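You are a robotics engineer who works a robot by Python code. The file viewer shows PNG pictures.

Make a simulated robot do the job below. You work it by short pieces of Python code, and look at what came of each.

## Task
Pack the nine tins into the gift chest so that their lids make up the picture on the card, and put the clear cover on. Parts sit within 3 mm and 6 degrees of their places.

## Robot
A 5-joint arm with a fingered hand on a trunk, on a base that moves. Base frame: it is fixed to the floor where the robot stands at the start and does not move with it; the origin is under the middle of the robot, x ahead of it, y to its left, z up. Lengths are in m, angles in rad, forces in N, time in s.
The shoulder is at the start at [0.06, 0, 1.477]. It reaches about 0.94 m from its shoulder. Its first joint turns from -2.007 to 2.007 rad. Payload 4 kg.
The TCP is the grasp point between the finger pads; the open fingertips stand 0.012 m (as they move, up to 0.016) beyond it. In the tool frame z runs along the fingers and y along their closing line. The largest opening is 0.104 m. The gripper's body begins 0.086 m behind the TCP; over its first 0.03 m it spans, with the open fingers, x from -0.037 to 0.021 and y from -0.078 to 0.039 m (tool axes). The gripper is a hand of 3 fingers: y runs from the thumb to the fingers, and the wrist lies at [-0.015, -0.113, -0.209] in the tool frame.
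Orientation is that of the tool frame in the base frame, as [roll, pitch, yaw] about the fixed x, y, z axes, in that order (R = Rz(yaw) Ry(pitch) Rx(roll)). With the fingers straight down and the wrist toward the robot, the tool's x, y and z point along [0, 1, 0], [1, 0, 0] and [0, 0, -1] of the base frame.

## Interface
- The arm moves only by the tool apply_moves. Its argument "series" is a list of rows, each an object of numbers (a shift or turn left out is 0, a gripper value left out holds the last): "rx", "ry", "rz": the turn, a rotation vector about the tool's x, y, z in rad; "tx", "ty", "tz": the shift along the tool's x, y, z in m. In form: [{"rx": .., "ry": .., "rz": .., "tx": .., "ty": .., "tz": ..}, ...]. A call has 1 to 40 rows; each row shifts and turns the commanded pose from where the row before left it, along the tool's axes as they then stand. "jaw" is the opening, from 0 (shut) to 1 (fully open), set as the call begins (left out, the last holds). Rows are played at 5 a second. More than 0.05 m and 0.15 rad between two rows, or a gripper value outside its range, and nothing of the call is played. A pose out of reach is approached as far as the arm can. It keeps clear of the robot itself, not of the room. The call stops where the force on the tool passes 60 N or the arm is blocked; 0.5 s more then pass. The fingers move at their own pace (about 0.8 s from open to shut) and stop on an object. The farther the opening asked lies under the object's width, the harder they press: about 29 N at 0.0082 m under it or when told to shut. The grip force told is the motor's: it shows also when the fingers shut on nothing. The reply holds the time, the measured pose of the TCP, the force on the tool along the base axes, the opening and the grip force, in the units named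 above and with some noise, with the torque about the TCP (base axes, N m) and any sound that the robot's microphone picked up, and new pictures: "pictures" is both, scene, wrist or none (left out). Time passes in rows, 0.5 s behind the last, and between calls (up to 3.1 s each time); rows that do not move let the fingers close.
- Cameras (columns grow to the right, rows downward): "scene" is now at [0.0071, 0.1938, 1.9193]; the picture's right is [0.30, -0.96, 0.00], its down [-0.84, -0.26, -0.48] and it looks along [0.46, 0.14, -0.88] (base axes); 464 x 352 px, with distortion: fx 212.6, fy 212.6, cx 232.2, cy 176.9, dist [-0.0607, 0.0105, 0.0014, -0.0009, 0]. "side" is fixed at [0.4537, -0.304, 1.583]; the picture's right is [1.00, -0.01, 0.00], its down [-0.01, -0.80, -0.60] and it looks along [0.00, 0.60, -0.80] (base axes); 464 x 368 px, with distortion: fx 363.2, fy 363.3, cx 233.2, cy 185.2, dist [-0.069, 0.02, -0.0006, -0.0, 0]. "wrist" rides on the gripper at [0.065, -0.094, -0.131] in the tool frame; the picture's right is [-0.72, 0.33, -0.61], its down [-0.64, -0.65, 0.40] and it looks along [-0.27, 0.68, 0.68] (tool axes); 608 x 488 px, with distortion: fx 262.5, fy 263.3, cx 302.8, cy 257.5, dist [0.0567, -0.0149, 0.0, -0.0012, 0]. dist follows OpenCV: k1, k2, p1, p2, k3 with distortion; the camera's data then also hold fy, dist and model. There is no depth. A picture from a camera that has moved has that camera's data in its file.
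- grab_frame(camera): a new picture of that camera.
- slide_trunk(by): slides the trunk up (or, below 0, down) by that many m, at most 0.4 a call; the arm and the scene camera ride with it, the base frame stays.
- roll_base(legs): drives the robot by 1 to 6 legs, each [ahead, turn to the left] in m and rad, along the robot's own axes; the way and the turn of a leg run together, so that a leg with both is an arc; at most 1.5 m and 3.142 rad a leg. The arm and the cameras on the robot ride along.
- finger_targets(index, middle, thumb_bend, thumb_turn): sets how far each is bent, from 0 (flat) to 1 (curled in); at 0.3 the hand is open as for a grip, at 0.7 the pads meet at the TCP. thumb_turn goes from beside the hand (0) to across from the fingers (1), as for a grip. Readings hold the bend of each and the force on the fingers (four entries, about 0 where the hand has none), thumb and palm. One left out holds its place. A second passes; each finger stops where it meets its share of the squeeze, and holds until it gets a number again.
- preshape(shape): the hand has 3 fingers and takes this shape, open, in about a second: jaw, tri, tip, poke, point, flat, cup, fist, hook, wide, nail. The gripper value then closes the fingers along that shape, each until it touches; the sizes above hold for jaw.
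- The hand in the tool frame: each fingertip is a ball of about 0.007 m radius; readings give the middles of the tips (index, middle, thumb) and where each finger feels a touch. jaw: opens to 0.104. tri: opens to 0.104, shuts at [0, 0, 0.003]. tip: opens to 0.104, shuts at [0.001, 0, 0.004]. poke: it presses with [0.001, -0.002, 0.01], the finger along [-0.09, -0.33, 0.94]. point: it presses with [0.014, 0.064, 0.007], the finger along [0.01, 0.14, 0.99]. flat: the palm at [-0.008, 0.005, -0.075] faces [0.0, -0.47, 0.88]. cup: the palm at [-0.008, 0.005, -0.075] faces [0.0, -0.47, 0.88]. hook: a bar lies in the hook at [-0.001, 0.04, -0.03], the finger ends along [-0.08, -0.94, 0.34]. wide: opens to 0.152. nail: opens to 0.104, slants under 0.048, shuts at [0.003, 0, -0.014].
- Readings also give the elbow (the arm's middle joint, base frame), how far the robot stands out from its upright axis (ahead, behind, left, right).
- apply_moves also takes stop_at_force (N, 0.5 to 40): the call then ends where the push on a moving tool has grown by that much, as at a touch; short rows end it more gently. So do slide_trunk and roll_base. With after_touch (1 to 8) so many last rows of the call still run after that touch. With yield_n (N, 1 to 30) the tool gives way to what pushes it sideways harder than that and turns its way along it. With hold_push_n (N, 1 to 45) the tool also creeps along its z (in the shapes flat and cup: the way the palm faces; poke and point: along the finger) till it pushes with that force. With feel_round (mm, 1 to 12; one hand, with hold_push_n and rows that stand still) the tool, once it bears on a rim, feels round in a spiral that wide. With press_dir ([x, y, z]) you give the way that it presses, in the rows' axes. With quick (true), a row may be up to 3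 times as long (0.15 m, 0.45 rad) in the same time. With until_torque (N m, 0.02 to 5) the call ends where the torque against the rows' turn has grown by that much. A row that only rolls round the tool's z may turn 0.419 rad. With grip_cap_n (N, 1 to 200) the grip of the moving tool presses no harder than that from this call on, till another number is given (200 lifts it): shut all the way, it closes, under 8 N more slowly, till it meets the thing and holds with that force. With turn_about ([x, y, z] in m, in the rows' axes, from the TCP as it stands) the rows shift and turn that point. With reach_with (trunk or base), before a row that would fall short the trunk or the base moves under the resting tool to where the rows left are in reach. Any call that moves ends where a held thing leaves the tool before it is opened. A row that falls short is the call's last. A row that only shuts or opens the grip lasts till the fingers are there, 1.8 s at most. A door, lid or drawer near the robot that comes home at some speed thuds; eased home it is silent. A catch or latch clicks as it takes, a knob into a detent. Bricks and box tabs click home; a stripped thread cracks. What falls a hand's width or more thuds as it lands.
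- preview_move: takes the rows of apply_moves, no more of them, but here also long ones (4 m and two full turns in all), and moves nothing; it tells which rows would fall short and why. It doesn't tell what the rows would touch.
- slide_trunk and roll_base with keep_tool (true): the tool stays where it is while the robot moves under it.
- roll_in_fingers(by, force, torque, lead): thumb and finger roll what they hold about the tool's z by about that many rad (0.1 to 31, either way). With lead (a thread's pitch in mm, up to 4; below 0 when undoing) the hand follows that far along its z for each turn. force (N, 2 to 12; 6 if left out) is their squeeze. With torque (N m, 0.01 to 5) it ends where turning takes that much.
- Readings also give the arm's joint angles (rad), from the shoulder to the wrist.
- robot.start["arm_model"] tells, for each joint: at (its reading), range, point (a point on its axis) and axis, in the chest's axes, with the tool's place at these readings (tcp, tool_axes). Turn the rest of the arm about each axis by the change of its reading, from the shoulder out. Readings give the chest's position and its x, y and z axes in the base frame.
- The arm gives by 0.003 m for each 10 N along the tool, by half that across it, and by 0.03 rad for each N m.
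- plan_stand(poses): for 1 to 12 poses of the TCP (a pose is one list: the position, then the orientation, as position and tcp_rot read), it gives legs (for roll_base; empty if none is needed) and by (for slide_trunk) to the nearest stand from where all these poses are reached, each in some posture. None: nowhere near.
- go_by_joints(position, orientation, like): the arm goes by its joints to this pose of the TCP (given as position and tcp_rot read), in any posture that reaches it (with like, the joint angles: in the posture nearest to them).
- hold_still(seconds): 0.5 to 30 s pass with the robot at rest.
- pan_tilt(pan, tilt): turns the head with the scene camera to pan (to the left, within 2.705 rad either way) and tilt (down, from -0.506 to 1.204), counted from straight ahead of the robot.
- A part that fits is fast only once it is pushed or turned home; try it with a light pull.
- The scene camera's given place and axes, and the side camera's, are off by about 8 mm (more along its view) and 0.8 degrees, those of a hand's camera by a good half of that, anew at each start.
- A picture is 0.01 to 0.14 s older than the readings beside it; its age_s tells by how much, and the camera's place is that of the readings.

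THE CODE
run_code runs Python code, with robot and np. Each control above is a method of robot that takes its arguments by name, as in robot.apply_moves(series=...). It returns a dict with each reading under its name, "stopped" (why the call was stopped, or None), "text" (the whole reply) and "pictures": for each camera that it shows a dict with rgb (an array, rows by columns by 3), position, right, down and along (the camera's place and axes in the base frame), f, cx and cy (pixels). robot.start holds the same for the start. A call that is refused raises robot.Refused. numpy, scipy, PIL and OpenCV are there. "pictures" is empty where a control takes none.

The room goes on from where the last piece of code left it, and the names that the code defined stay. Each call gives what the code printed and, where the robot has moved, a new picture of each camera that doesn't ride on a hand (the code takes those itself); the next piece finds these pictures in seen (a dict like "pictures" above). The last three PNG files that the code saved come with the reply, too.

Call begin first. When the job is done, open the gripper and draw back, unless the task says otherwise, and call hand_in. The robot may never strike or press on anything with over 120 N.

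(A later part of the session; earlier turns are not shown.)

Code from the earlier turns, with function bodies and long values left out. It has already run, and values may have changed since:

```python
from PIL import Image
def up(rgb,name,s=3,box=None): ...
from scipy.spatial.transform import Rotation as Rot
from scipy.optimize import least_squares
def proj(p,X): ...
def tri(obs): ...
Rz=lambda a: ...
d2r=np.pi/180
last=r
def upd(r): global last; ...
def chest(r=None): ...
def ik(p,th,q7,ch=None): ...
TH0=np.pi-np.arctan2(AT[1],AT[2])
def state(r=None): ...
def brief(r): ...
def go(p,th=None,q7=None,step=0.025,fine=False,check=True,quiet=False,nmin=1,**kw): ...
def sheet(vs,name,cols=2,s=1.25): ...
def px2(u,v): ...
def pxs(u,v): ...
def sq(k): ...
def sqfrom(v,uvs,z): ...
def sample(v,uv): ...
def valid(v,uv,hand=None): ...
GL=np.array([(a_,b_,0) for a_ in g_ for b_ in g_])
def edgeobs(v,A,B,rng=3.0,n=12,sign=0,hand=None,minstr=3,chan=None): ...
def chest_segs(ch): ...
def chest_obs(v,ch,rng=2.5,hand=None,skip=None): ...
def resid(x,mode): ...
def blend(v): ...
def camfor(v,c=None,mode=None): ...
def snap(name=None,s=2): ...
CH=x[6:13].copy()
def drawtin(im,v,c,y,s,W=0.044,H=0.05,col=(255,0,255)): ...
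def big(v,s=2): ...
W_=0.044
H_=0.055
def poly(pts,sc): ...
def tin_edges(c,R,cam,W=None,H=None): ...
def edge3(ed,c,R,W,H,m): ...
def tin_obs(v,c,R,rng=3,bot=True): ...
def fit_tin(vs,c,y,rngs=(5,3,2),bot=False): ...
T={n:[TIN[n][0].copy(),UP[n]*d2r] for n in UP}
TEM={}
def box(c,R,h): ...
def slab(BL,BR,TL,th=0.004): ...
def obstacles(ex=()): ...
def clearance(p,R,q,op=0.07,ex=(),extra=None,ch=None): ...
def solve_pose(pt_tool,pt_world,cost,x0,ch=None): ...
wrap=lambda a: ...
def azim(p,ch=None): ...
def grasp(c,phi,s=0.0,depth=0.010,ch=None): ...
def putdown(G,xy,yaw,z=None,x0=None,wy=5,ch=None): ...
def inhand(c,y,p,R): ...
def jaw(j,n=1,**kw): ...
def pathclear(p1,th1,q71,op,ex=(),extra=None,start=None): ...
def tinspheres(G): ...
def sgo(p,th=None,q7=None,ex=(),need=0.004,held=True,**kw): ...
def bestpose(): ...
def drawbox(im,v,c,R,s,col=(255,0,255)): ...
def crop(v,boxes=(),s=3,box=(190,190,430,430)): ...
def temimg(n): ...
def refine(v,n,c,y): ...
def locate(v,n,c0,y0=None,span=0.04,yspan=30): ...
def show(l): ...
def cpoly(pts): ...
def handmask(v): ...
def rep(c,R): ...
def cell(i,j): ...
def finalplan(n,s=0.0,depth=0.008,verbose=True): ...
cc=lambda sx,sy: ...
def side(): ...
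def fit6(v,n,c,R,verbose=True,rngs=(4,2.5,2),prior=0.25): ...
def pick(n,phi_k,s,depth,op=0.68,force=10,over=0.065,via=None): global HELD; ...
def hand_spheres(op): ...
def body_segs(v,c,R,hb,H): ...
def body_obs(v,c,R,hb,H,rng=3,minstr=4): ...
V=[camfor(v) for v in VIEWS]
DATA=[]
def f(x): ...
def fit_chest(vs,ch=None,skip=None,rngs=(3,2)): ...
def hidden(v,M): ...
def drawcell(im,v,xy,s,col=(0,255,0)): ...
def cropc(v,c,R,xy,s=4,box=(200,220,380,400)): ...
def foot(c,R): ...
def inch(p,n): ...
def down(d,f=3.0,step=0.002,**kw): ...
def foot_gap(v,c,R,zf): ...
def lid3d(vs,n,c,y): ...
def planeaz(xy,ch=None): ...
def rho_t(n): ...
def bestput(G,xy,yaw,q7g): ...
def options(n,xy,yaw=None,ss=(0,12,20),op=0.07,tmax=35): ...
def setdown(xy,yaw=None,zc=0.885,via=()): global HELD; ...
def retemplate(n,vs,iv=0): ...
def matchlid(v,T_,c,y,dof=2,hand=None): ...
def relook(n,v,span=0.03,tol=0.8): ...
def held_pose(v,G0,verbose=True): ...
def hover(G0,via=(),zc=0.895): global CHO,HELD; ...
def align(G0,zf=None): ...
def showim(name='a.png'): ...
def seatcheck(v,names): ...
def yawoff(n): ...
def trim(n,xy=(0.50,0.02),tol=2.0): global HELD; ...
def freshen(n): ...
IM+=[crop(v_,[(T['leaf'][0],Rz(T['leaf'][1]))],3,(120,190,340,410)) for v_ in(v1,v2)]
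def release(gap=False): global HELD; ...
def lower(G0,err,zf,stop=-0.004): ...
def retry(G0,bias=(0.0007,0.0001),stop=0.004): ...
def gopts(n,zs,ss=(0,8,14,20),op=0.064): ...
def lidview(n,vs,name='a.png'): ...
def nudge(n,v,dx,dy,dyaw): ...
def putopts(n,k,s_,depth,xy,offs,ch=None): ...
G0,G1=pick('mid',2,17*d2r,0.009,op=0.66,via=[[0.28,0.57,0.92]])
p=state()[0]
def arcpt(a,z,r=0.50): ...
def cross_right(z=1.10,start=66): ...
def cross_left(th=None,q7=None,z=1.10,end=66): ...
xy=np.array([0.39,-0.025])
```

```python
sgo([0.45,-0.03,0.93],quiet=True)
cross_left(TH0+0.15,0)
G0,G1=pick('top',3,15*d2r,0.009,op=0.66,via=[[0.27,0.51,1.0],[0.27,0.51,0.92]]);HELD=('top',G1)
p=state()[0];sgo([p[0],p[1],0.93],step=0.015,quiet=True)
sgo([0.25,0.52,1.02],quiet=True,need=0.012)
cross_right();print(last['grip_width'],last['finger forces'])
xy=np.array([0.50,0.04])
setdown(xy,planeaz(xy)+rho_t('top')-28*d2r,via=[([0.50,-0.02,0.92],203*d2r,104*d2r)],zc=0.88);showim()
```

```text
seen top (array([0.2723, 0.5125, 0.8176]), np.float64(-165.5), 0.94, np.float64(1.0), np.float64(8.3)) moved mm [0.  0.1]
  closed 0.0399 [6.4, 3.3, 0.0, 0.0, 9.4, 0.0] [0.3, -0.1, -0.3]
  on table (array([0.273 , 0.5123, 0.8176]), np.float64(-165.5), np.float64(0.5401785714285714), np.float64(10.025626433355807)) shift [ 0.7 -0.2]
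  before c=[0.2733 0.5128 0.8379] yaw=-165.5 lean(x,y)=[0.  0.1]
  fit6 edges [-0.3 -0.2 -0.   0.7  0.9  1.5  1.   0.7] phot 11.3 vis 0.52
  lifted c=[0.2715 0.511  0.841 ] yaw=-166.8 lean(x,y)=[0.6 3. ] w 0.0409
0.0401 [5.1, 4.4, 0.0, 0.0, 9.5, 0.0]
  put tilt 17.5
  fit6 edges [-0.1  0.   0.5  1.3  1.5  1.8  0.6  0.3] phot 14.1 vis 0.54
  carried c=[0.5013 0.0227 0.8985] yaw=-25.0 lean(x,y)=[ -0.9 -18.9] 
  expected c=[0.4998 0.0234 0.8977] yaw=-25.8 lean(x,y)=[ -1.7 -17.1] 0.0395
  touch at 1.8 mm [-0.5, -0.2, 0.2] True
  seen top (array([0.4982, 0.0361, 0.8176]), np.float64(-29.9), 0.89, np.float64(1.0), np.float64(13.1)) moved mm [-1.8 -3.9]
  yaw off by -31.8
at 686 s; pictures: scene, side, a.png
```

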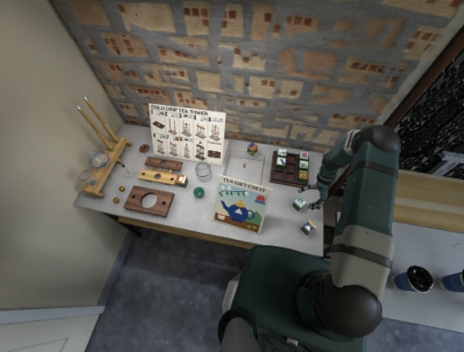

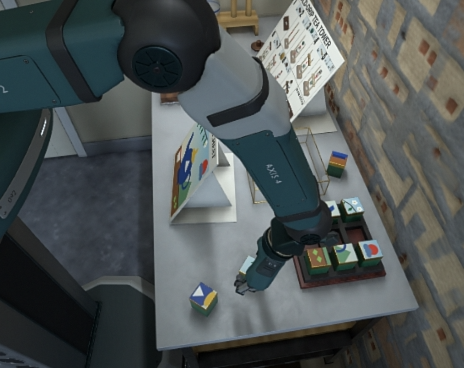

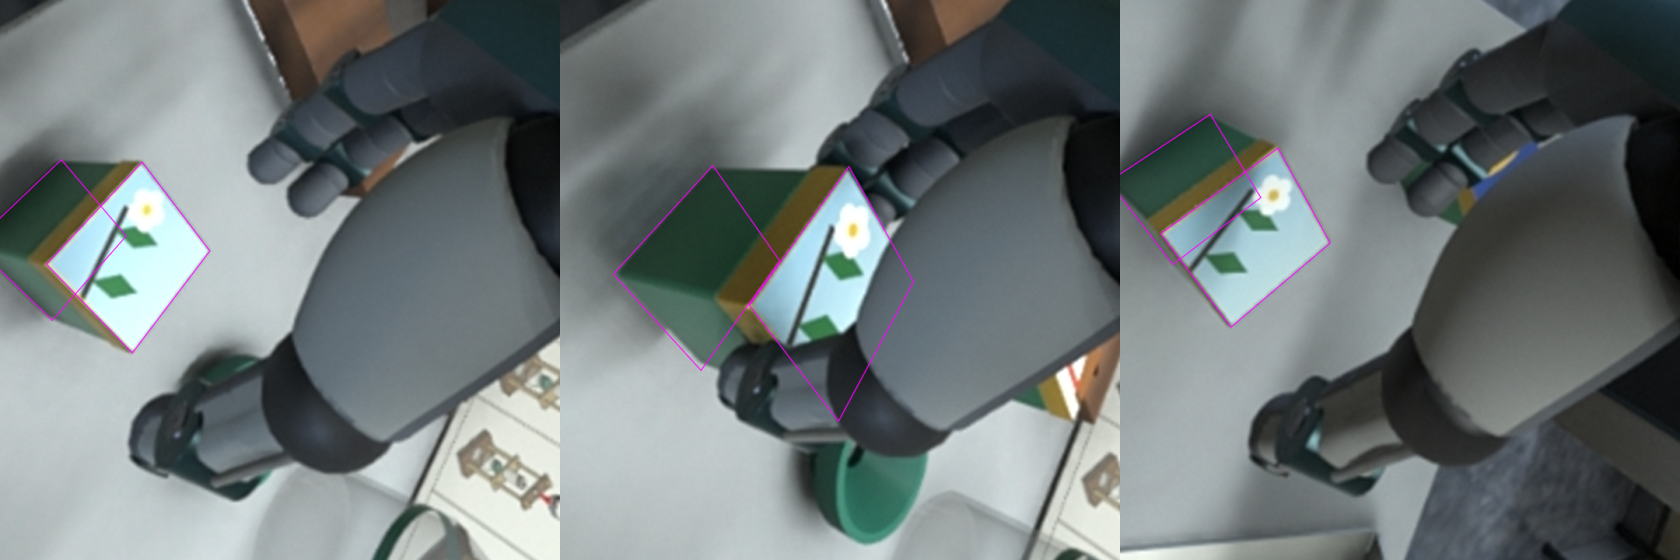

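```python
def trim(n,xy=(0.50,0.02),tol=2.0):
    global HELD
    for _ in range(4):
        e=yawoff(n)
        if abs(e)<tol*d2r: break
        G0,G1=pick(n,0,(5 if abs(e)<8*d2r else 12 if abs(e)<16*d2r else 17)*d2r,0.009);HELD=(n,G1)
        setdown(xy,planeaz(xy)+rho_t(n)-np.clip(0.2*e,-0.05,0.05),zc=0.835)
def insert(n,s_,stop):
    global G0
    G0,G1=pick(n,0,s_*d2r,0.006 if s_<0 else 0.008)
    p=state()[0]
    err,zf=hover(G0,via=[([p[0]+0.02,p[1]+0.01,0.88],)])
    d=lower(G0,err,zf,stop)
    for _ in range(2):
        if d>0.012: d=retry(G0,(0,0),stop)
    return d
sgo([0.50,0.0,0.91],TH0+0.25,0.3,quiet=True)
trim('top',(0.505,0.03))
d=insert('top',0,-0.004);v=snap();IM.append(crop(v));showim()
```

```text
seen top (array([0.4987, 0.0352, 0.8176]), np.float64(-30.1), 0.92, np.float64(0.98), np.float64(5.0)) moved mm [ 0.5 -0.9]
  closed 0.0415 [5.6, 4.0, 0.0, 0.0, 9.1, 0.0] [-0.2, 0.9, 1.2]
  on table (array([0.4984, 0.0355, 0.8176]), np.float64(-31.3), np.float64(0.704719387755102), np.float64(5.835431929693727)) shift [-0.3  0.3]
  before c=[0.4972 0.0351 0.8374] yaw=-31.3 lean(x,y)=[0.1 0. ]
  fit6 edges [] phot 6.2 vis 0.69
  lifted c=[0.4969 0.0347 0.8378] yaw=-30.2 lean(x,y)=[ 2.6 -1. ] w 0.0412
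  put tilt 13.4
  fit6 edges [] phot 6.5 vis 0.7
  carried c=[0.5059 0.0436 0.8493] yaw=2.4 lean(x,y)=[-0.1 12.9] 
  expected c=[0.5058 0.0436 0.8493] yaw=2.8 lean(x,y)=[-0.3 13. ] 0.0412
  touch at -1.3 mm [0.3, 0.5, 0.3] True
  seen top (array([0.5017, 0.0367, 0.8176]), np.float64(1.2), 0.88, np.float64(1.0), np.float64(10.0)) moved mm [-3.3  6.7]
  yaw off by -0.8
  seen top (array([0.5028, 0.0372, 0.8176]), np.float64(1.3), 0.88, np.float64(0.99), np.float64(9.7)) moved mm [1.  0.5]
  closed 0.0394 [5.9, 3.7, 0.1, 0.0, 9.6, 0.0] [0.6, -0.1, -0.8]
  on table (array([0.5021, 0.037 , 0.8176]), np.float64(0.3), np.float64(0.7448979591836735), np.float64(5.741891508053438)) shift [-0.7 -0.2]
  before c=[0.503  0.0373 0.8394] yaw=0.3 lean(x,y)=[-0.  0.]
  fit6 edges [ 0.1  0.3 -0.2 -0.2 -0.4 -0.5 -0.4] phot 5.5 vis 0.74
  lifted c=[0.5019 0.0377 0.8407] yaw=1.2 lean(x,y)=[ 0.6 -1.8] w 0.0394
  plan tilt 0.6 yawerr -0.8
  fit6 edges [-0.2  0.3 -0.  -0.5 -0.5 -0.5 -0.7] phot 7.1 vis 0.74
  chest [ 0.9 -0.   0. ] 2 0.0 | c=[0.7619 0.1334 0.8988] yaw=8.9 lean(x,y)=[ 0.4 -1.4] dz 1.1
  fit6 edges [-0.  -0.  -0.  -0.5 -0.7] phot 6.9 vis 0.74
   c=[0.7607 0.1325 0.8599] yaw=9.8 lean(x,y)=[0.2 0.4] foot [-1.   0.6 26.9] edges [-1.8  0.9 26.9] 5 chest [-0.   0.3 -0. ] 1 err [-1.5  0.4]
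  fit6 edges [ 0.5 -0.2 -0.  -0.  -0.5 -0.5] phot 7.0 vis 0.75
   c=[0.7611 0.1319 0.8559] yaw=8.7 lean(x,y)=[0.2 0.6] foot [-0.6 -0.3 22.9] edges [-1.3 -0.  22.9] 5 chest [ 0. -0. -0.] 1 err [-0.9 -0.3]
  fit6 edges [ 0.3 -0.2 -0.   0.  -0.1 -0.5] phot 7.1 vis 0.75
   c=[0.7625 0.1319 0.8523] yaw=8.9 lean(x,y)=[0.2 0.7] foot [ 0.6 -0.5 19.3] edges [ 0.1 -0.3 19.3] 5 chest [ 0.  -0.3 -0. ] 1 err [ 0.4 -0.3]
  foot over seat 1.4 mm [-0.7, 0.7, 0.6] [5.6, 3.7, 0.0, 0.1, 9.6, 0.1] 0.0383 True
at 737 s; pictures: scene, side, a.png
```

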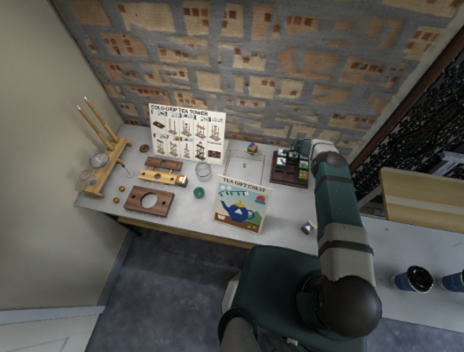

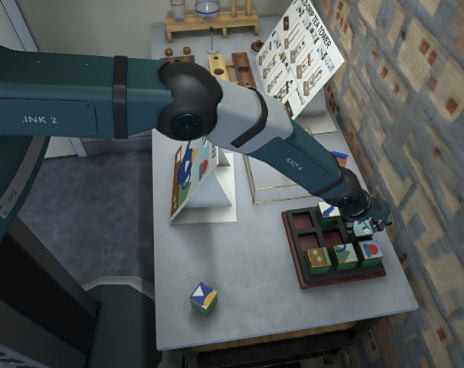

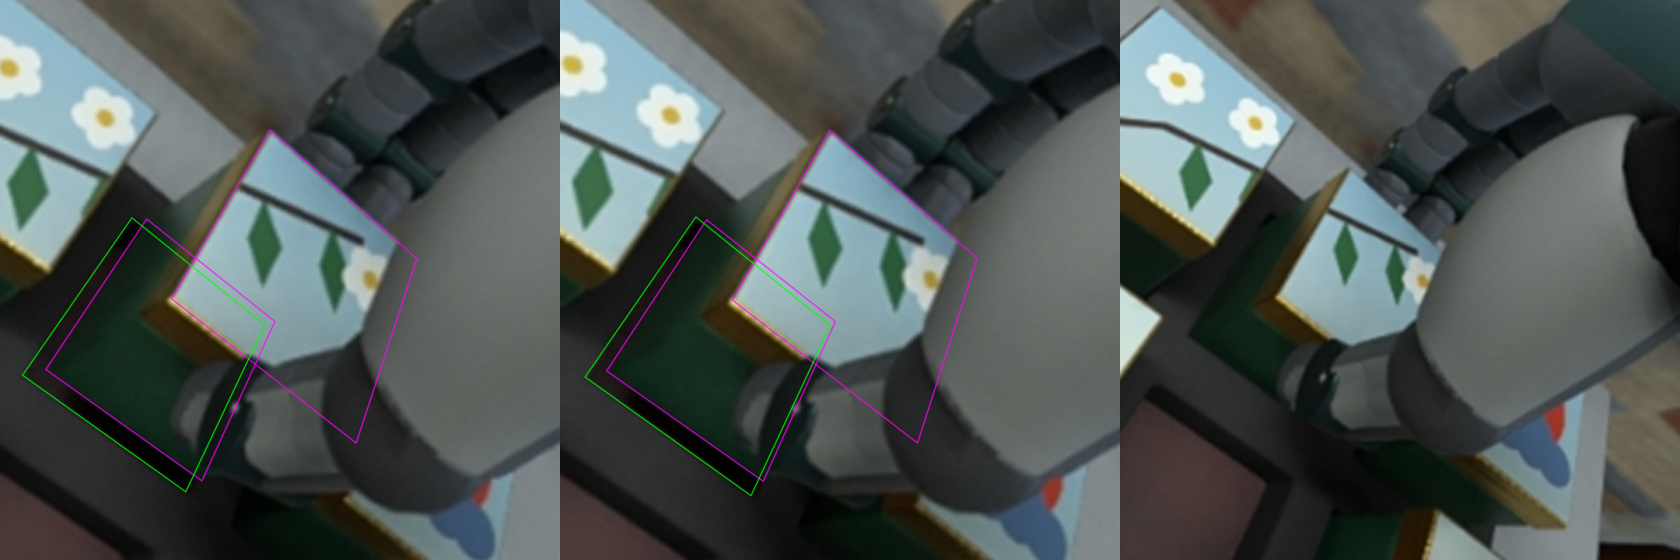

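```python
release()
sgo([0.52,0.02,0.91],TH0+0.25,0.2,quiet=True)
trim('mid',(0.505,0.02))
d=insert('mid',-5,0.005);v=snap();IM.append(crop(v));showim();print(last['mean force'],last['position'])
```

```text
seated spout [-0.6 -0.6  0. ] yaw -0.3 vis 1.00 6.8
  seated hill [ 0.1 -1.4  0. ] yaw 0.7 vis 0.75 4.4
  seated flow [-0.6  0.1  0. ] yaw 1.8 vis 1.00 3.7
  seated top [ 0.  -1.5  0. ] yaw -0.3 vis 0.98 8.7
  seen mid (array([ 0.3912, -0.0302,  0.8176]), np.float64(-32.2), 0.99, np.float64(1.0), np.float64(3.0)) moved mm [1.1 0.3]
  closed 0.0408 [5.6, 4.2, 0.0, 0.0, 9.4, 0.0] [0.7, -0.1, 1.3]
  on table (array([ 0.3915, -0.0297,  0.8176]), np.float64(-32.2), np.float64(0.7372448979591837), np.float64(5.191133014045126)) shift [0.3 0.5]
  before c=[ 0.3906 -0.0299  0.8381] yaw=-32.7 lean(x,y)=[ 0.  -0.1]
  fit6 edges [-0.2] phot 5.6 vis 0.74
  lifted c=[ 0.3906 -0.03    0.8385] yaw=-32.7 lean(x,y)=[ 0.8 -4.5] w 0.0405
  put tilt 6.0
  fit6 edges [] phot 6.0 vis 0.74
  carried c=[0.5058 0.0258 0.848 ] yaw=2.2 lean(x,y)=[0.7 6.8] 
  expected c=[0.5057 0.0256 0.8479] yaw=2.2 lean(x,y)=[0.4 5.9] 0.0398
  touch at -1.6 mm [-0.5, -0.1, -0.5] True
  seen mid (array([0.5018, 0.0212, 0.8176]), np.float64(1.8), 0.99, np.float64(1.0), np.float64(3.9)) moved mm [-3.2  1.2]
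  yaw off by 1.9
  seen mid (array([0.5022, 0.0212, 0.8176]), np.float64(1.7), 0.98, np.float64(0.98), np.float64(4.6)) moved mm [ 0.4 -0.1]
  closed 0.0389 [6.4, 4.1, 0.0, 0.0, 10.4, 0.0] [0.4, 0.0, 1.5]
Traceback (most recent call last):
  File "code70", line 5, in <module>
    d=insert('mid',-5,0.005);v=snap();IM.append(crop(v));showim();print(last['mean force'],last['position'])
  File "code69", line 11, in insert
    G0,G1=pick(n,0,s_*d2r,0.006 if s_<0 else 0.008)
          ~~~~^^^^^^^^^^^^^^^^^^^^^^^^^^^^^^^^^^^^^
  File "code36", line 46, in pick
    if not 0.039<r['grip_width']<0.049: raise RuntimeError('bad grip')
                                        ^^^^^^^^^^^^^^^^^^^^^^^^^^^^^^
RuntimeError: bad grip
at 776 s; pictures: scene, side
```

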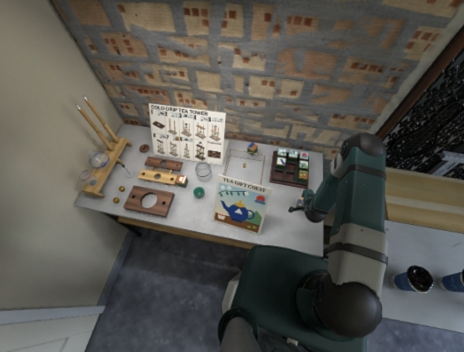

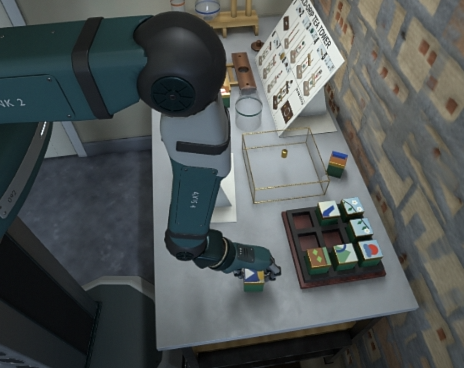

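```python
def lift(n):
    global HELD
    c,y=T[n];v3=snap();l=refine(v3,n,c,y);print('  on table',show(l),'shift',np.round((l[0]-c)[:2]*1000,1))
    if np.linalg.norm(l[0]-c)>0.005: raise RuntimeError('shifted')
    G0=inhand(l[0],l[1],*v3['best']);HELD=(n,G0)
    go(state()[0]+[0,0,0.02],step=0.007,quiet=True);v4=snap();pb,Rb=v4['best']
    c4,R4=fit6(v4,n,pb+Rb@G0[0],Rb@G0[1]);print('  lifted',rep(c4,R4),'w',last['grip_width'])
    IM.append(crop(v4,[(c4,R4)]))
    return G0,(Rb.T@(c4-pb),Rb.T@R4)
def pick(n,phi_k,s,depth,op=0.68,force=10,over=0.065,via=None,look=True,need=0.004):
    if abs(last['grip_width']-op*0.104)>0.004 or abs(last['fingertips'][0][1]+last['fingertips'][2][1])>0.005: jaw(op)
    c,y=T[n];g=grasp(c,y+phi_k*np.pi/2,s,depth);assert g['ok']
    for w_ in(via or []): sgo(w_,g['th'],g['q7'],quiet=True)
    sgo(g['p']+[0,0,over],g['th'],g['q7'],quiet=True);v1=snap()
    if look: relook(n,v1)
    IM[:]=[crop(v1,[(T[n][0],Rz(T[n][1]))])]
    c,y=T[n];g=grasp(c,y+phi_k*np.pi/2,s,depth)
    hz=depth+0.058*abs(np.tan(s))+0.016+0.01*abs(np.sin(g['t']))
    sgo(g['p']+[0,0,hz],g['th'],g['q7'],quiet=True)
    sgo(g['p'],g['th'],g['q7'],ex=(n,),step=0.008,stop_at_force=5,fine=True,quiet=True,need=need)
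    r=jaw(0.3,3,grip_cap_n=force);print('  closed',r['grip_width'],r['finger forces'],r['force'])
    if not 0.037<r['grip_width']<0.049: raise RuntimeError('bad grip')
    return lift(n)
G0,G1=lift('mid');p=state()[0]
err,zf=hover(G0,via=[([p[0]+0.02,p[1]+0.01,0.88],)])
d=lower(G0,err,zf,0.005)
for _ in range(2):
    if d>0.012: d=retry(G0,(0,0),0.005)
v=snap();IM.append(crop(v));showim();print(last['mean force'],last['position'])
```

```text
on table (array([0.5031, 0.0205, 0.8176]), np.float64(1.3), np.float64(0.7704081632653061), np.float64(4.680624380740778)) shift [ 0.8 -0.7]
  fit6 edges [ 0.3  0.8  0.1 -0.  -0.4 -0.2 -0.3 -0.2] phot 4.4 vis 0.76
  lifted c=[0.4997 0.0221 0.8378] yaw=2.2 lean(x,y)=[-0.2 -1.3] w 0.0397
  plan tilt 0.5 yawerr 0.9
  fit6 edges [ 0.7 -0.1 -0.  -0.3 -0.1 -0.3 -0.6] phot 5.5 vis 0.78
  chest [ 0.6 -0.3 -0.6] 4 0.02 | c=[0.7005 0.1243 0.9013] yaw=9.6 lean(x,y)=[ 0.6 -2.1] dz 2.7
  fit6 edges [ 0.1  0.4 -0.  -0.  -0.3 -0.5 -0.3] phot 4.7 vis 0.78
   c=[0.703  0.1195 0.8585] yaw=10.9 lean(x,y)=[ 0.2 -1.1] foot [ 1.2 -2.3 25.5] edges [ 0.3 -1.9 25.5] 6 chest [ 0.  -0.4 -0.4] 4 err [ 1.1 -1.8]
  fit6 edges [ 0.1  0.2 -0.  -0.2 -0.5 -0.5 -0.5] phot 5.3 vis 0.78
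   c=[0.7019 0.1209 0.8547] yaw=11.0 lean(x,y)=[ 0.2 -1.2] foot [ 0.4 -0.6 21.7] edges [-0.6 -0.2 21.7] 6 chest [ 0.3 -0.3  0.7] 4 err [-0.1 -0.3]
  fit6 edges [ 0.1  0.2 -0.  -0.2 -0.3 -0.4] phot 4.7 vis 0.78
   c=[0.7032 0.1223 0.8501] yaw=11.1 lean(x,y)=[ 0.2 -1.2] foot [ 1.9  0.6 17.1] edges [ 1.   1.  17.1] 6 chest [ 0.4  0.6 -0.1] 4 err [1.2 0.8]
  fit6 edges [ 0.5  0.  -0.  -0.3 -0.3 -0.5 -0.4] phot 5.2 vis 0.78
   c=[0.702  0.1218 0.8503] yaw=11.0 lean(x,y)=[ 0.1 -1.1] foot [ 0.8  0.1 17.3] edges [-0.1  0.6 17.3] 6 chest [ 0.7  0.4 -0.2] 4 err [0.1 0.3]
  foot over seat 6.3 mm [-0.8, 0.8, 0.1] [5.7, 4.6, 0.1, 0.0, 9.8, 0.0] 0.0387 False
[-0.73, 0.33, 0.85] [0.702, 0.1228, 0.8345]
at 791 s; pictures: scene, side, a.png
```

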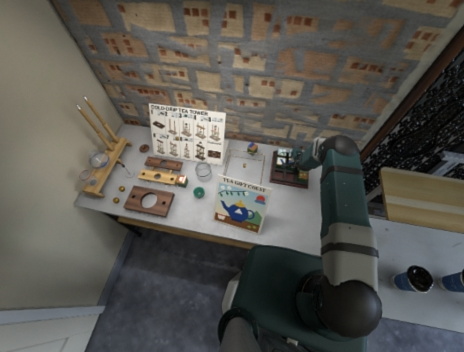

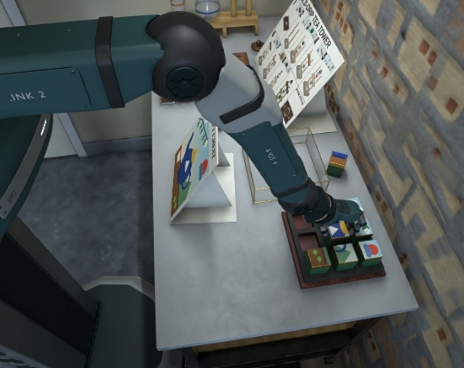

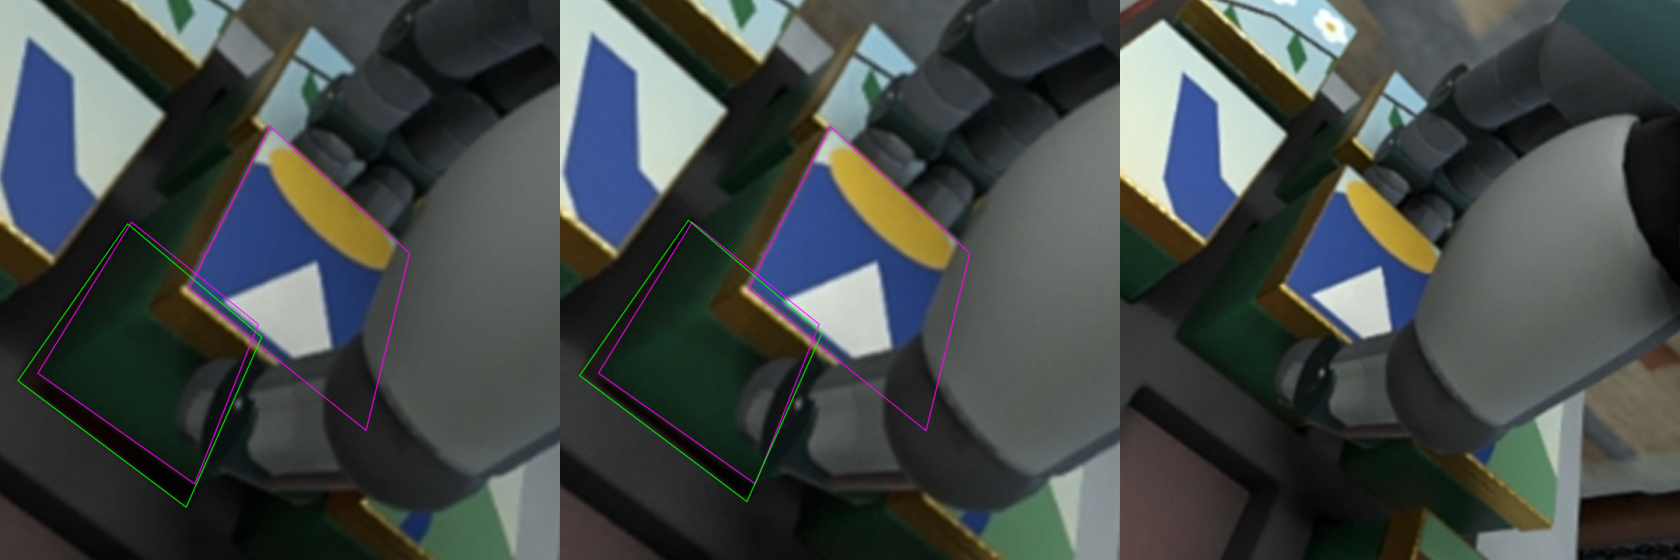

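```python
release(True)
sgo([0.66,0.04,0.93],TH0+0.4,0,quiet=True);v=snap();seatcheck(v,[k for k in T if T[k][0][2]>0.825]);print(fit_chest([v])[0]-CH);up(v['rgb'],'b.png',1.5)
r=upd(robot.slide_trunk(by=-0.14,keep_tool=True));print(brief(r),r['chest position'])
sgo([0.72,0.22,0.94],TH0+0.3,0,quiet=True,need=0.015);v1=snap()
sgo([0.74,0.31,0.92],TH0+0.25,0,quiet=True,need=0.015);v2=snap()
sgo([0.73,0.33,0.91],TH0,0.5,quiet=True,need=0.015);v3=snap()
n='bot';relook(n,v2);retemplate(n,[v2,v1,v3]);lidview(n,[v1,v2,v3]);print(T[n])
sheet([v2,v3],'c.png')
```

```text
t=792 p=[0.7033 0.1225 0.8352] F=[-0.5, 0.2, 0.4] w=0.0542 g=0.2 [0.2, 0.0, 0.0, 0.0, 0.0, 0.0]
  seated spout [ 0.5 -0.2  0. ] yaw -0.2 vis 1.00 4.1
  seated leaf [ 0.2 -0.2  0. ] yaw -1.6 vis 0.65 4.8
  seated flow [0.9 0.7 0. ] yaw 1.9 vis 1.00 4.8
  seated top [ 1.8 -1.   0. ] yaw -0.0 vis 0.70 6.9
  seated mid [ 0.3 -0.2  0. ] yaw 0.7 vis 0.99 4.7
  seated sun [0.4 0.7 0. ] yaw 0.3 vis 1.00 4.3
  seated spout [-1.   0.3  0. ] yaw -0.2 vis 1.00 3.7
  seated hill [0.5 0.1 0. ] yaw 0.7 vis 1.00 3.2
  seated leaf [-0.9  0.8  0. ] yaw -1.4 vis 1.00 2.5
  seated flow [-0.7  1.4  0. ] yaw 1.8 vis 1.00 4.5
  seated top [ 0.2 -0.1  0. ] yaw 0.1 vis 1.00 6.1
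  seated mid [-1.1  0.7  0. ] yaw 0.7 vis 1.00 3.7
[-0.0001  0.0004  0.     -0.0023  0.      0.      0.    ]
t=801 p=[0.6578 0.039  0.9323] F=[0.6, 0.2, 0.7] w=0.0704 g=0.0 [-0.0006, -0.0008, 1.1926]
  seen bot (array([0.7496, 0.359 , 0.8176]), np.float64(64.7), 0.99, np.float64(1.0), np.float64(3.9)) moved mm [-1.2 -0.5]
  retemplate [1.3 0.9] 5.1 [-0.1 -0.1  0.   0.1  0.5  0.6  1.1  1.3 -0.1 -0.2 -0.5 -0.5]
[array([0.7509, 0.3599, 0.8176]), np.float64(1.2181073982748187)]
at 808 s; pictures: scene, side, b.png, a.png, c.png
```

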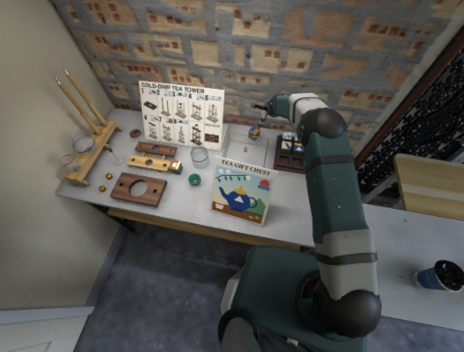

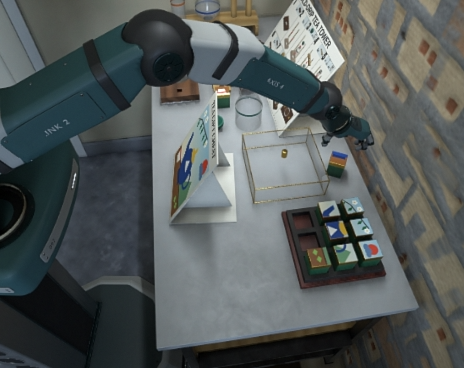

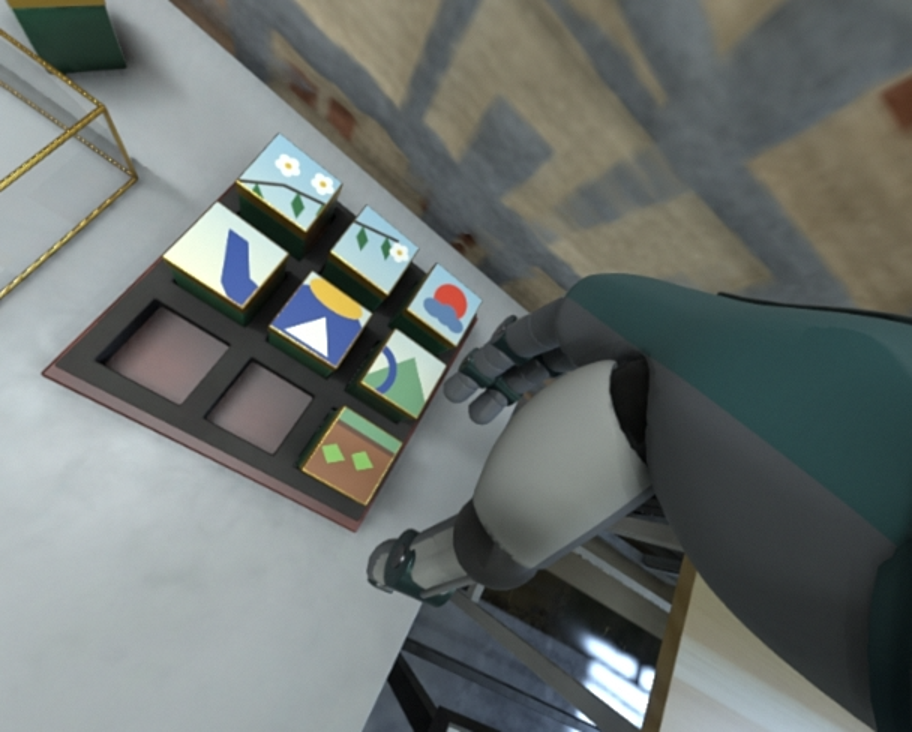

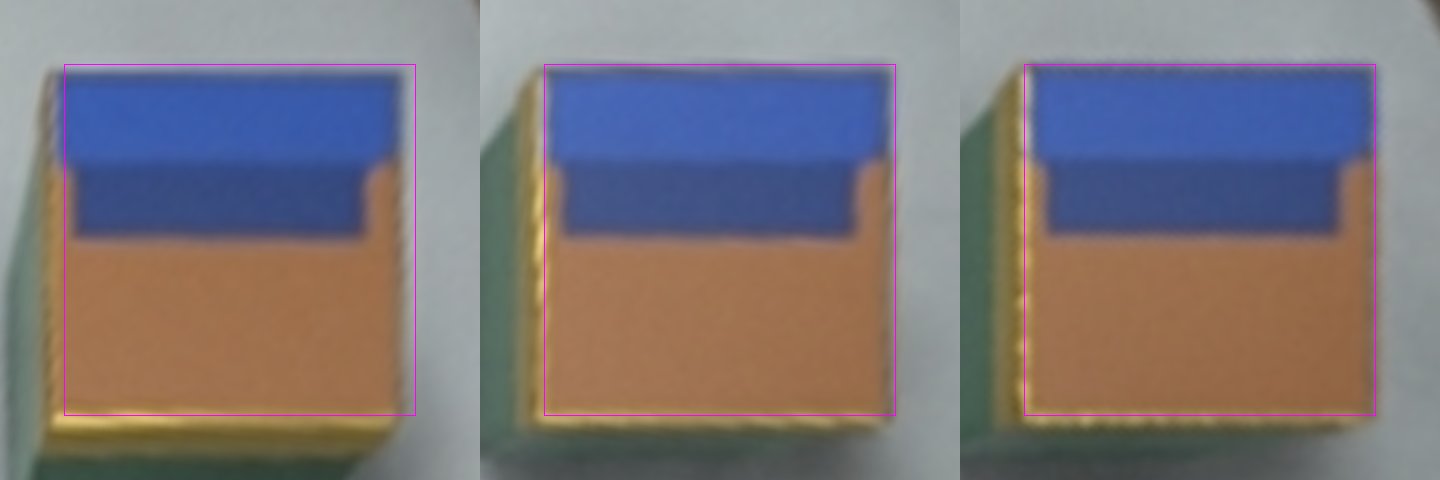

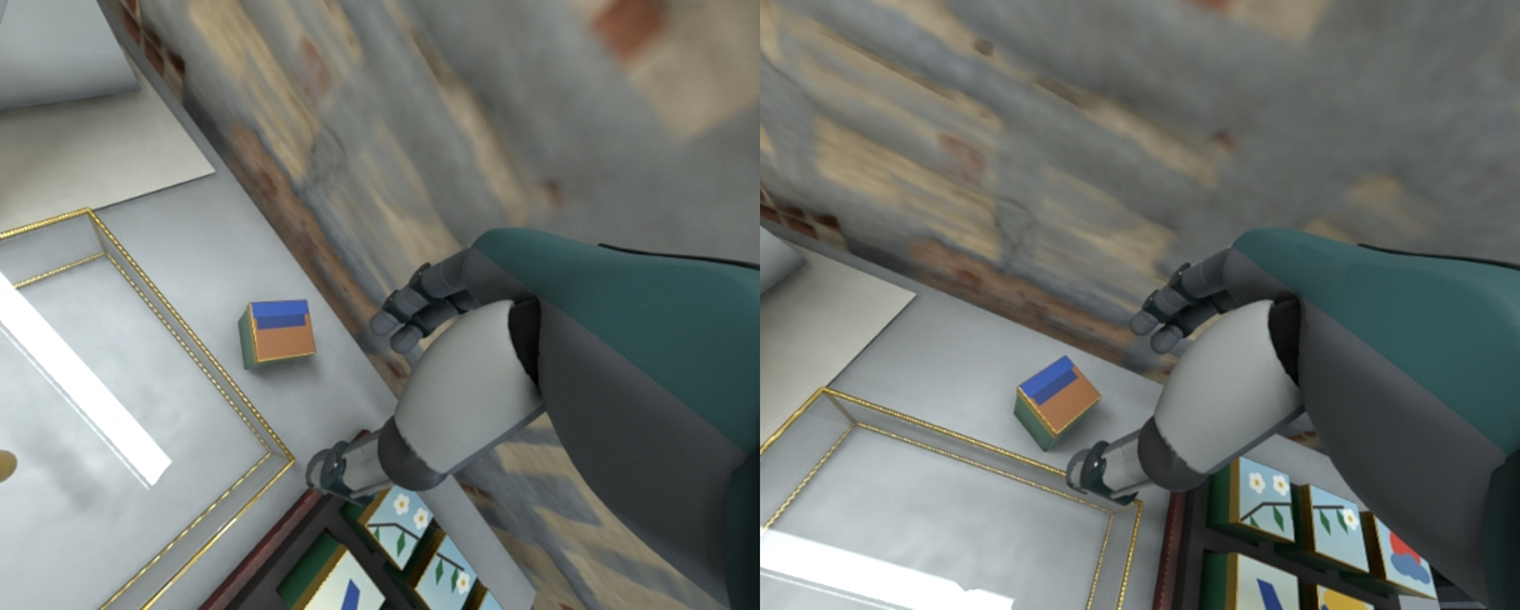

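```python
nudge('bot',v2,-0.4,0.3,0)
FRt=tri([(v2,pxs(293,460)),(v3,pxs(1141,501)),(V[0],px2(363,97)),(V[1],px2(289,43))]);FLt=tri([(v2,pxs(91,210)),(v3,pxs(822,391)),(V[10],pxs(1029,167))])
FRb=tri([(v2,pxs(271,453)),(v3,pxs(1113,513)),(V[0],px2(357,174)),(V[1],px2(304,139))]);FLb=tri([(v2,pxs(106,255)),(v3,pxs(856,424))])
print(FRt,FLt,FRb,FLb,sep='\n')
c,y=T['bot']
for s_ in(4,8,12,15):
  for dphi in(0,-6):
    g=grasp(c,y+dphi*d2r,s_*d2r,0.008)
    print(s_,dphi,'th %.0f q7 %.0f t %.0f q4 %.2f'%(g['th']/d2r,g['q7']/d2r,g['t']/d2r,g['q'][3]),g['ok'],clearance(g['p'],g['R'],g['q'],0.062,('bot',)),ik(g['p']+[0,0,0.07],g['th'],g['q7'])[2])
putopts('bot',0,12,0.008,[0.505,0.03],[44,30,20,10,0])
```

```text
(array([0.7086, 0.2753, 0.8237]), [0.9199229333226503, 2.301873255822042, 1.4799213949212964, 0.6100224135830516])
(array([0.6801, 0.4712, 0.8265]), [1.3257472693611072, 1.938648914177115, 0.4114481863029783])
(array([0.708 , 0.2746, 0.7625]), [0.716696067784731, 0.9811040966384578, 0.6089710325701123, 0.6348524634105174])
(array([0.6782, 0.4642, 0.7777]), [0.6348608645349517, 0.6653876461026277])
4 0 th 133 q7 -54 t -37 q4 0.90 True (0.0059, 'cover', 14) True
4 -6 th 138 q7 -46 t -29 q4 0.77 True (0.0047, 'cover', 14) True
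8 0 th 139 q7 -54 t -33 q4 0.76 True (0.0079, 'cover', 14) True
8 -6 th 143 q7 -45 t -26 q4 0.58 True (0.0068, 'cover', 14) True
12 0 th 144 q7 -53 t -28 q4 0.52 True (0.0102, 'cover', 14) True
12 -6 th 148 q7 -45 t -22 q4 0.21 False (0.0091, 'cover', 14) True
15 0 th 149 q7 -52 t -25 q4 0.21 False (0.0122, 'cover', 14) True
15 -6 th 152 q7 -44 t -20 q4 0.21 False (0.0109, 'cover', 14) False
bot grip th 144 q7 -53 t -28 rho now 44
   off 44: th 144 q7 -50 tilt 1.4 yerr 0.1 True (0.0224, 'table', 0)
   off 30: th 146 q7 -36 tilt 9.6 yerr 0.6 True (0.0292, 'table', 0)
   off 20: th 148 q7 -27 tilt 15.0 yerr 0.9 True (0.0312, 'table', 0)
   off 10: th 151 q7 -17 tilt 20.0 yerr 1.1 True (0.0309, 'table', 0)
   off 0: th 155 q7 -8 tilt 24.3 yerr 1.1 True (0.0295, 'table', 0)
at 808 s; pictures: none, as the robot has not moved
```

```python
G0,G1=pick('bot',0,10*d2r,0.008,op=0.62,via=[[0.73,0.33,0.91]],over=0.07);HELD=('bot',G1);showim('b.png')
p=state()[0];sgo([p[0],p[1],0.92],step=0.012,quiet=True)
sgo([0.70,0.20,0.93],quiet=True,need=0.015);sgo([0.62,0.05,0.93],quiet=True,need=0.015)
r=upd(robot.slide_trunk(by=1.3277-chest()[0][2],keep_tool=True));print(brief(r)[:90],r['chest position'])
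xy=np.array([0.51,0.03])
setdown(xy,planeaz(xy)+rho_t('bot')+20*d2r,via=[([0.53,0.02,0.90],)],zc=0.86);showim()
```

```text
seen bot (array([0.7503, 0.3598, 0.8176]), np.float64(70.1), 0.95, np.float64(1.0), np.float64(4.9)) moved mm [-0.1  0.2]
  closed 0.0402 [7.0, 3.1, 0.0, 0.0, 9.9, 0.1] [-0.5, 1.0, -0.5]
  on table (array([0.7526, 0.3572, 0.8176]), np.float64(70.8), np.float64(0.5663265306122449), np.float64(3.5065810853486674)) shift [ 2.2 -2.7]
  fit6 edges [-1.6  0.2 -0.2] phot 3.2 vis 0.56
  lifted c=[0.7533 0.3568 0.8375] yaw=86.2 lean(x,y)=[14.8  2. ] w 0.0401
t=831 p=[0.6217 0.0504 0.9274] F=[0.1, 0.4, -0.5] w=0.0411 g=9.6 | touch: [[0.0061, 0.0215 [0.0001, 0.0004, 1.3233]
  put tilt 38.4
  fit6 edges [ 0.2  1.   0.  -1.5  0.6 -0.1] phot 1.9 vis 0.53
  carried c=[ 0.5154 -0.0022  0.8677] yaw=10.6 lean(x,y)=[  3.2 -26.7] 
  expected c=[ 0.5161 -0.0048  0.8655] yaw=20.4 lean(x,y)=[  6.4 -35. ] 0.0411
Traceback (most recent call last):
  File "code74", line 7, in <module>
    setdown(xy,planeaz(xy)+rho_t('bot')+20*d2r,via=[([0.53,0.02,0.90],)],zc=0.86);showim()
    ~~~~~~~^^^^^^^^^^^^^^^^^^^^^^^^^^^^^^^^^^^^^^^^^^^^^^^^^^^^^^^^^^^^^^^^^^^^^^
  File "code43", line 31, in setdown
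    if Rot.from_matrix(R5.T@Rb@G[1]).magnitude()>0.15: raise RuntimeError('tin moved in the hand')
                                                       ^^^^^^^^^^^^^^^^^^^^^^^^^^^^^^^^^^^^^^^^^^^
RuntimeError: tin moved in the hand
at 835 s; pictures: scene, side, b.png
```

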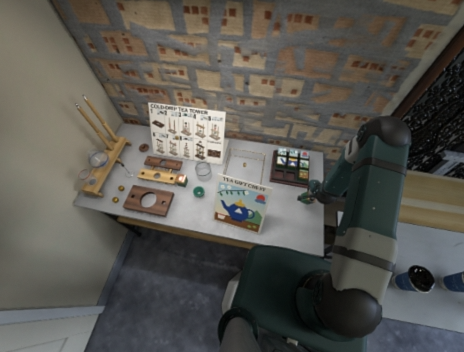

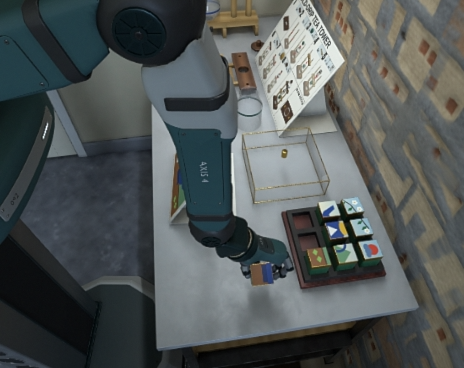

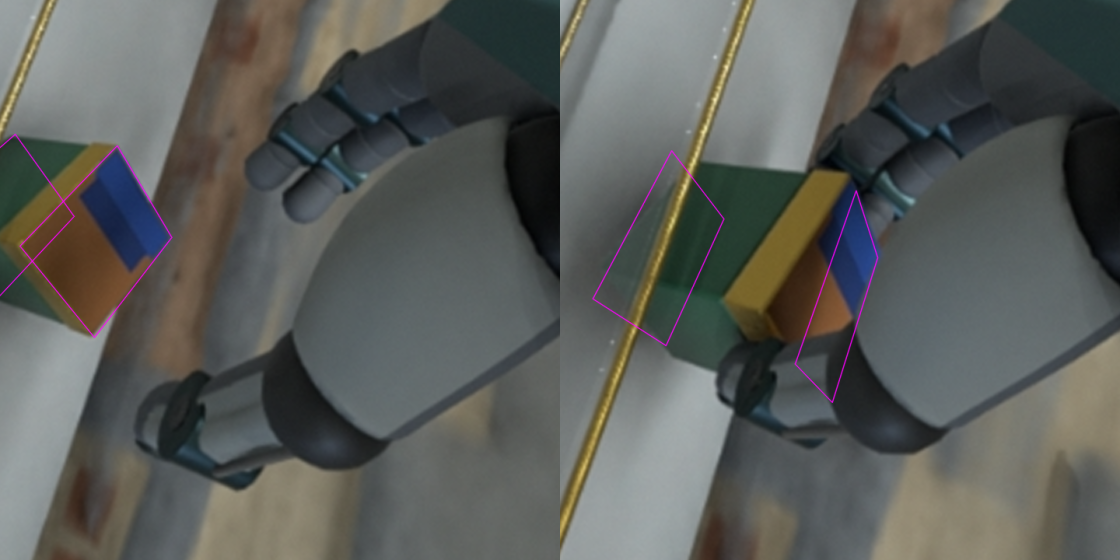

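```python
def band_obs(v,c,R,zb,rng):
    e=R.T@(v['position']-c);h=W_/2;out=[]
    N=[np.array([1,0,0.]),np.array([0,1,0.]),np.array([-1,0,0.]),np.array([0,-1,0.])]
    for k in range(4):
        a_,t=N[k],N[(k+1)%4]
        if (e@a_-h)/np.linalg.norm(e)>0.2:
            for u0,u1 in((-0.9,-0.3),(-0.3,0.3),(0.3,0.9)):
                A,B=(a_+t*u0)*h+[0,0,-zb],(a_+t*u1)*h+[0,0,-zb]
                uv=proj(v,[c+R@A,c+R@B,c+R@(A+[0,0,0.005])]);tt=uv[1]-uv[0];sg=np.sign(np.array([-tt[1],tt[0]])@(uv[2]-uv[0]))
                o=edgeobs(v,c+R@A,c+R@B,rng,hand=handmask(v),minstr=6,sign=sg,chan=[1,-0.7,-0.3])
                if o: out.append(((A+B)/2,o[0],o[1]))
    return out
BO=[(V[i],c,R,band_obs(V[i],c,R,0.009,3)) for _,i,c,R,_ in DATA]
s=least_squares(lambda x:np.concatenate([((proj(v,(np.array([o[0] for o in ob])+[0,0,x[0]*0.001])@R.T+c)-np.array([o[1] for o in ob]))*np.array([o[2] for o in ob])).sum(1) for v,c,R,ob in BO if ob]),[0.],loss='soft_l1',f_scale=0.3)
ZB=0.009-s.x[0]*0.001;print('band',ZB,len(s.fun),np.median(abs(s.fun)))
def fit6(v,n,c,R,verbose=True,rngs=(4,2.5,2),prior=0.25):
    hm=handmask(v);cI,RI=c,R
    for rng in rngs:
        m=valid(v,proj(v,GL@R.T+c),hm);Tm=TEM[n][m]
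        ob=[(o[0]*[0.0215,0.0215,H_],o[1],o[2]) for o in body_obs(v,c,R,0.0215,H_,rng,2.5)]+band_obs(v,c,R,ZB,rng)
        def pz(d): return c+R@(d[:3]*0.001),R@Rot.from_rotvec(d[3:]*0.02).as_matrix()
        A0=np.c_[np.ones(m.sum()),GL[m,:2]*50]
        def f(d):
            d=d-10;c_,R_=pz(d);I=sample(v,proj(v,GL[m]@R_.T+c_));out=[]
            for k in range(3):
                A=np.c_[I[:,k],I[:,k][:,None]*A0[:,1:],A0];out.append((Tm[:,k]-A@np.linalg.lstsq(A,Tm[:,k],rcond=None)[0])/120)
            if ob: out.append(((proj(v,np.array([o[0] for o in ob])@R_.T+c_)-np.array([o[1] for o in ob]))*np.array([o[2] for o in ob])).sum(1))
            out.append(np.r_[RI.T@(c_-cI)*1000*[0.1,0.1,1.0],Rot.from_matrix(RI.T@R_).as_rotvec()*50*[prior,prior,0.1]])
            return np.concatenate(out)
        s=least_squares(f,np.full(6,10.),diff_step=0.01,loss='soft_l1',f_scale=0.4)
        c,R=pz(s.x-10)
    if verbose: print('  fit6 edges',np.round(s.fun[-6-len(ob):-6],1),'phot',np.round(120*np.sqrt(np.mean(s.fun[:3*m.sum()]**2)),1),'vis',round(m.mean(),2))
    return c,R
v=snap();pb,Rb=v['best'];c0,R0=pb+Rb@G0[0],Rb@G0[1]
c5,R5=fit6(v,'bot',c0,R0,rngs=(6,4,2.5,2));print(rep(c0,R0),rep(c5,R5),sep='\n')
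Image.fromarray(np.hstack([crop(v,[(c0,R0)]),crop(v,[(c5,R5)])])).save('a.png')
```

```text
band 0.011726020229035124 72 0.295625893472509
  fit6 edges [ 0.5  0.8 -0.1 -0.3 -0.7 -0.  -0.2  0.1  0.2 -0.2 -0.6] phot 2.3 vis 0.57
c=[ 0.516  -0.0038  0.8656] yaw=5.0 lean(x,y)=[ -1.9 -24.4]
c=[ 0.5146 -0.0009  0.8684] yaw=5.3 lean(x,y)=[  1.1 -24.3]
at 836 s; pictures: scene, side, a.png
```

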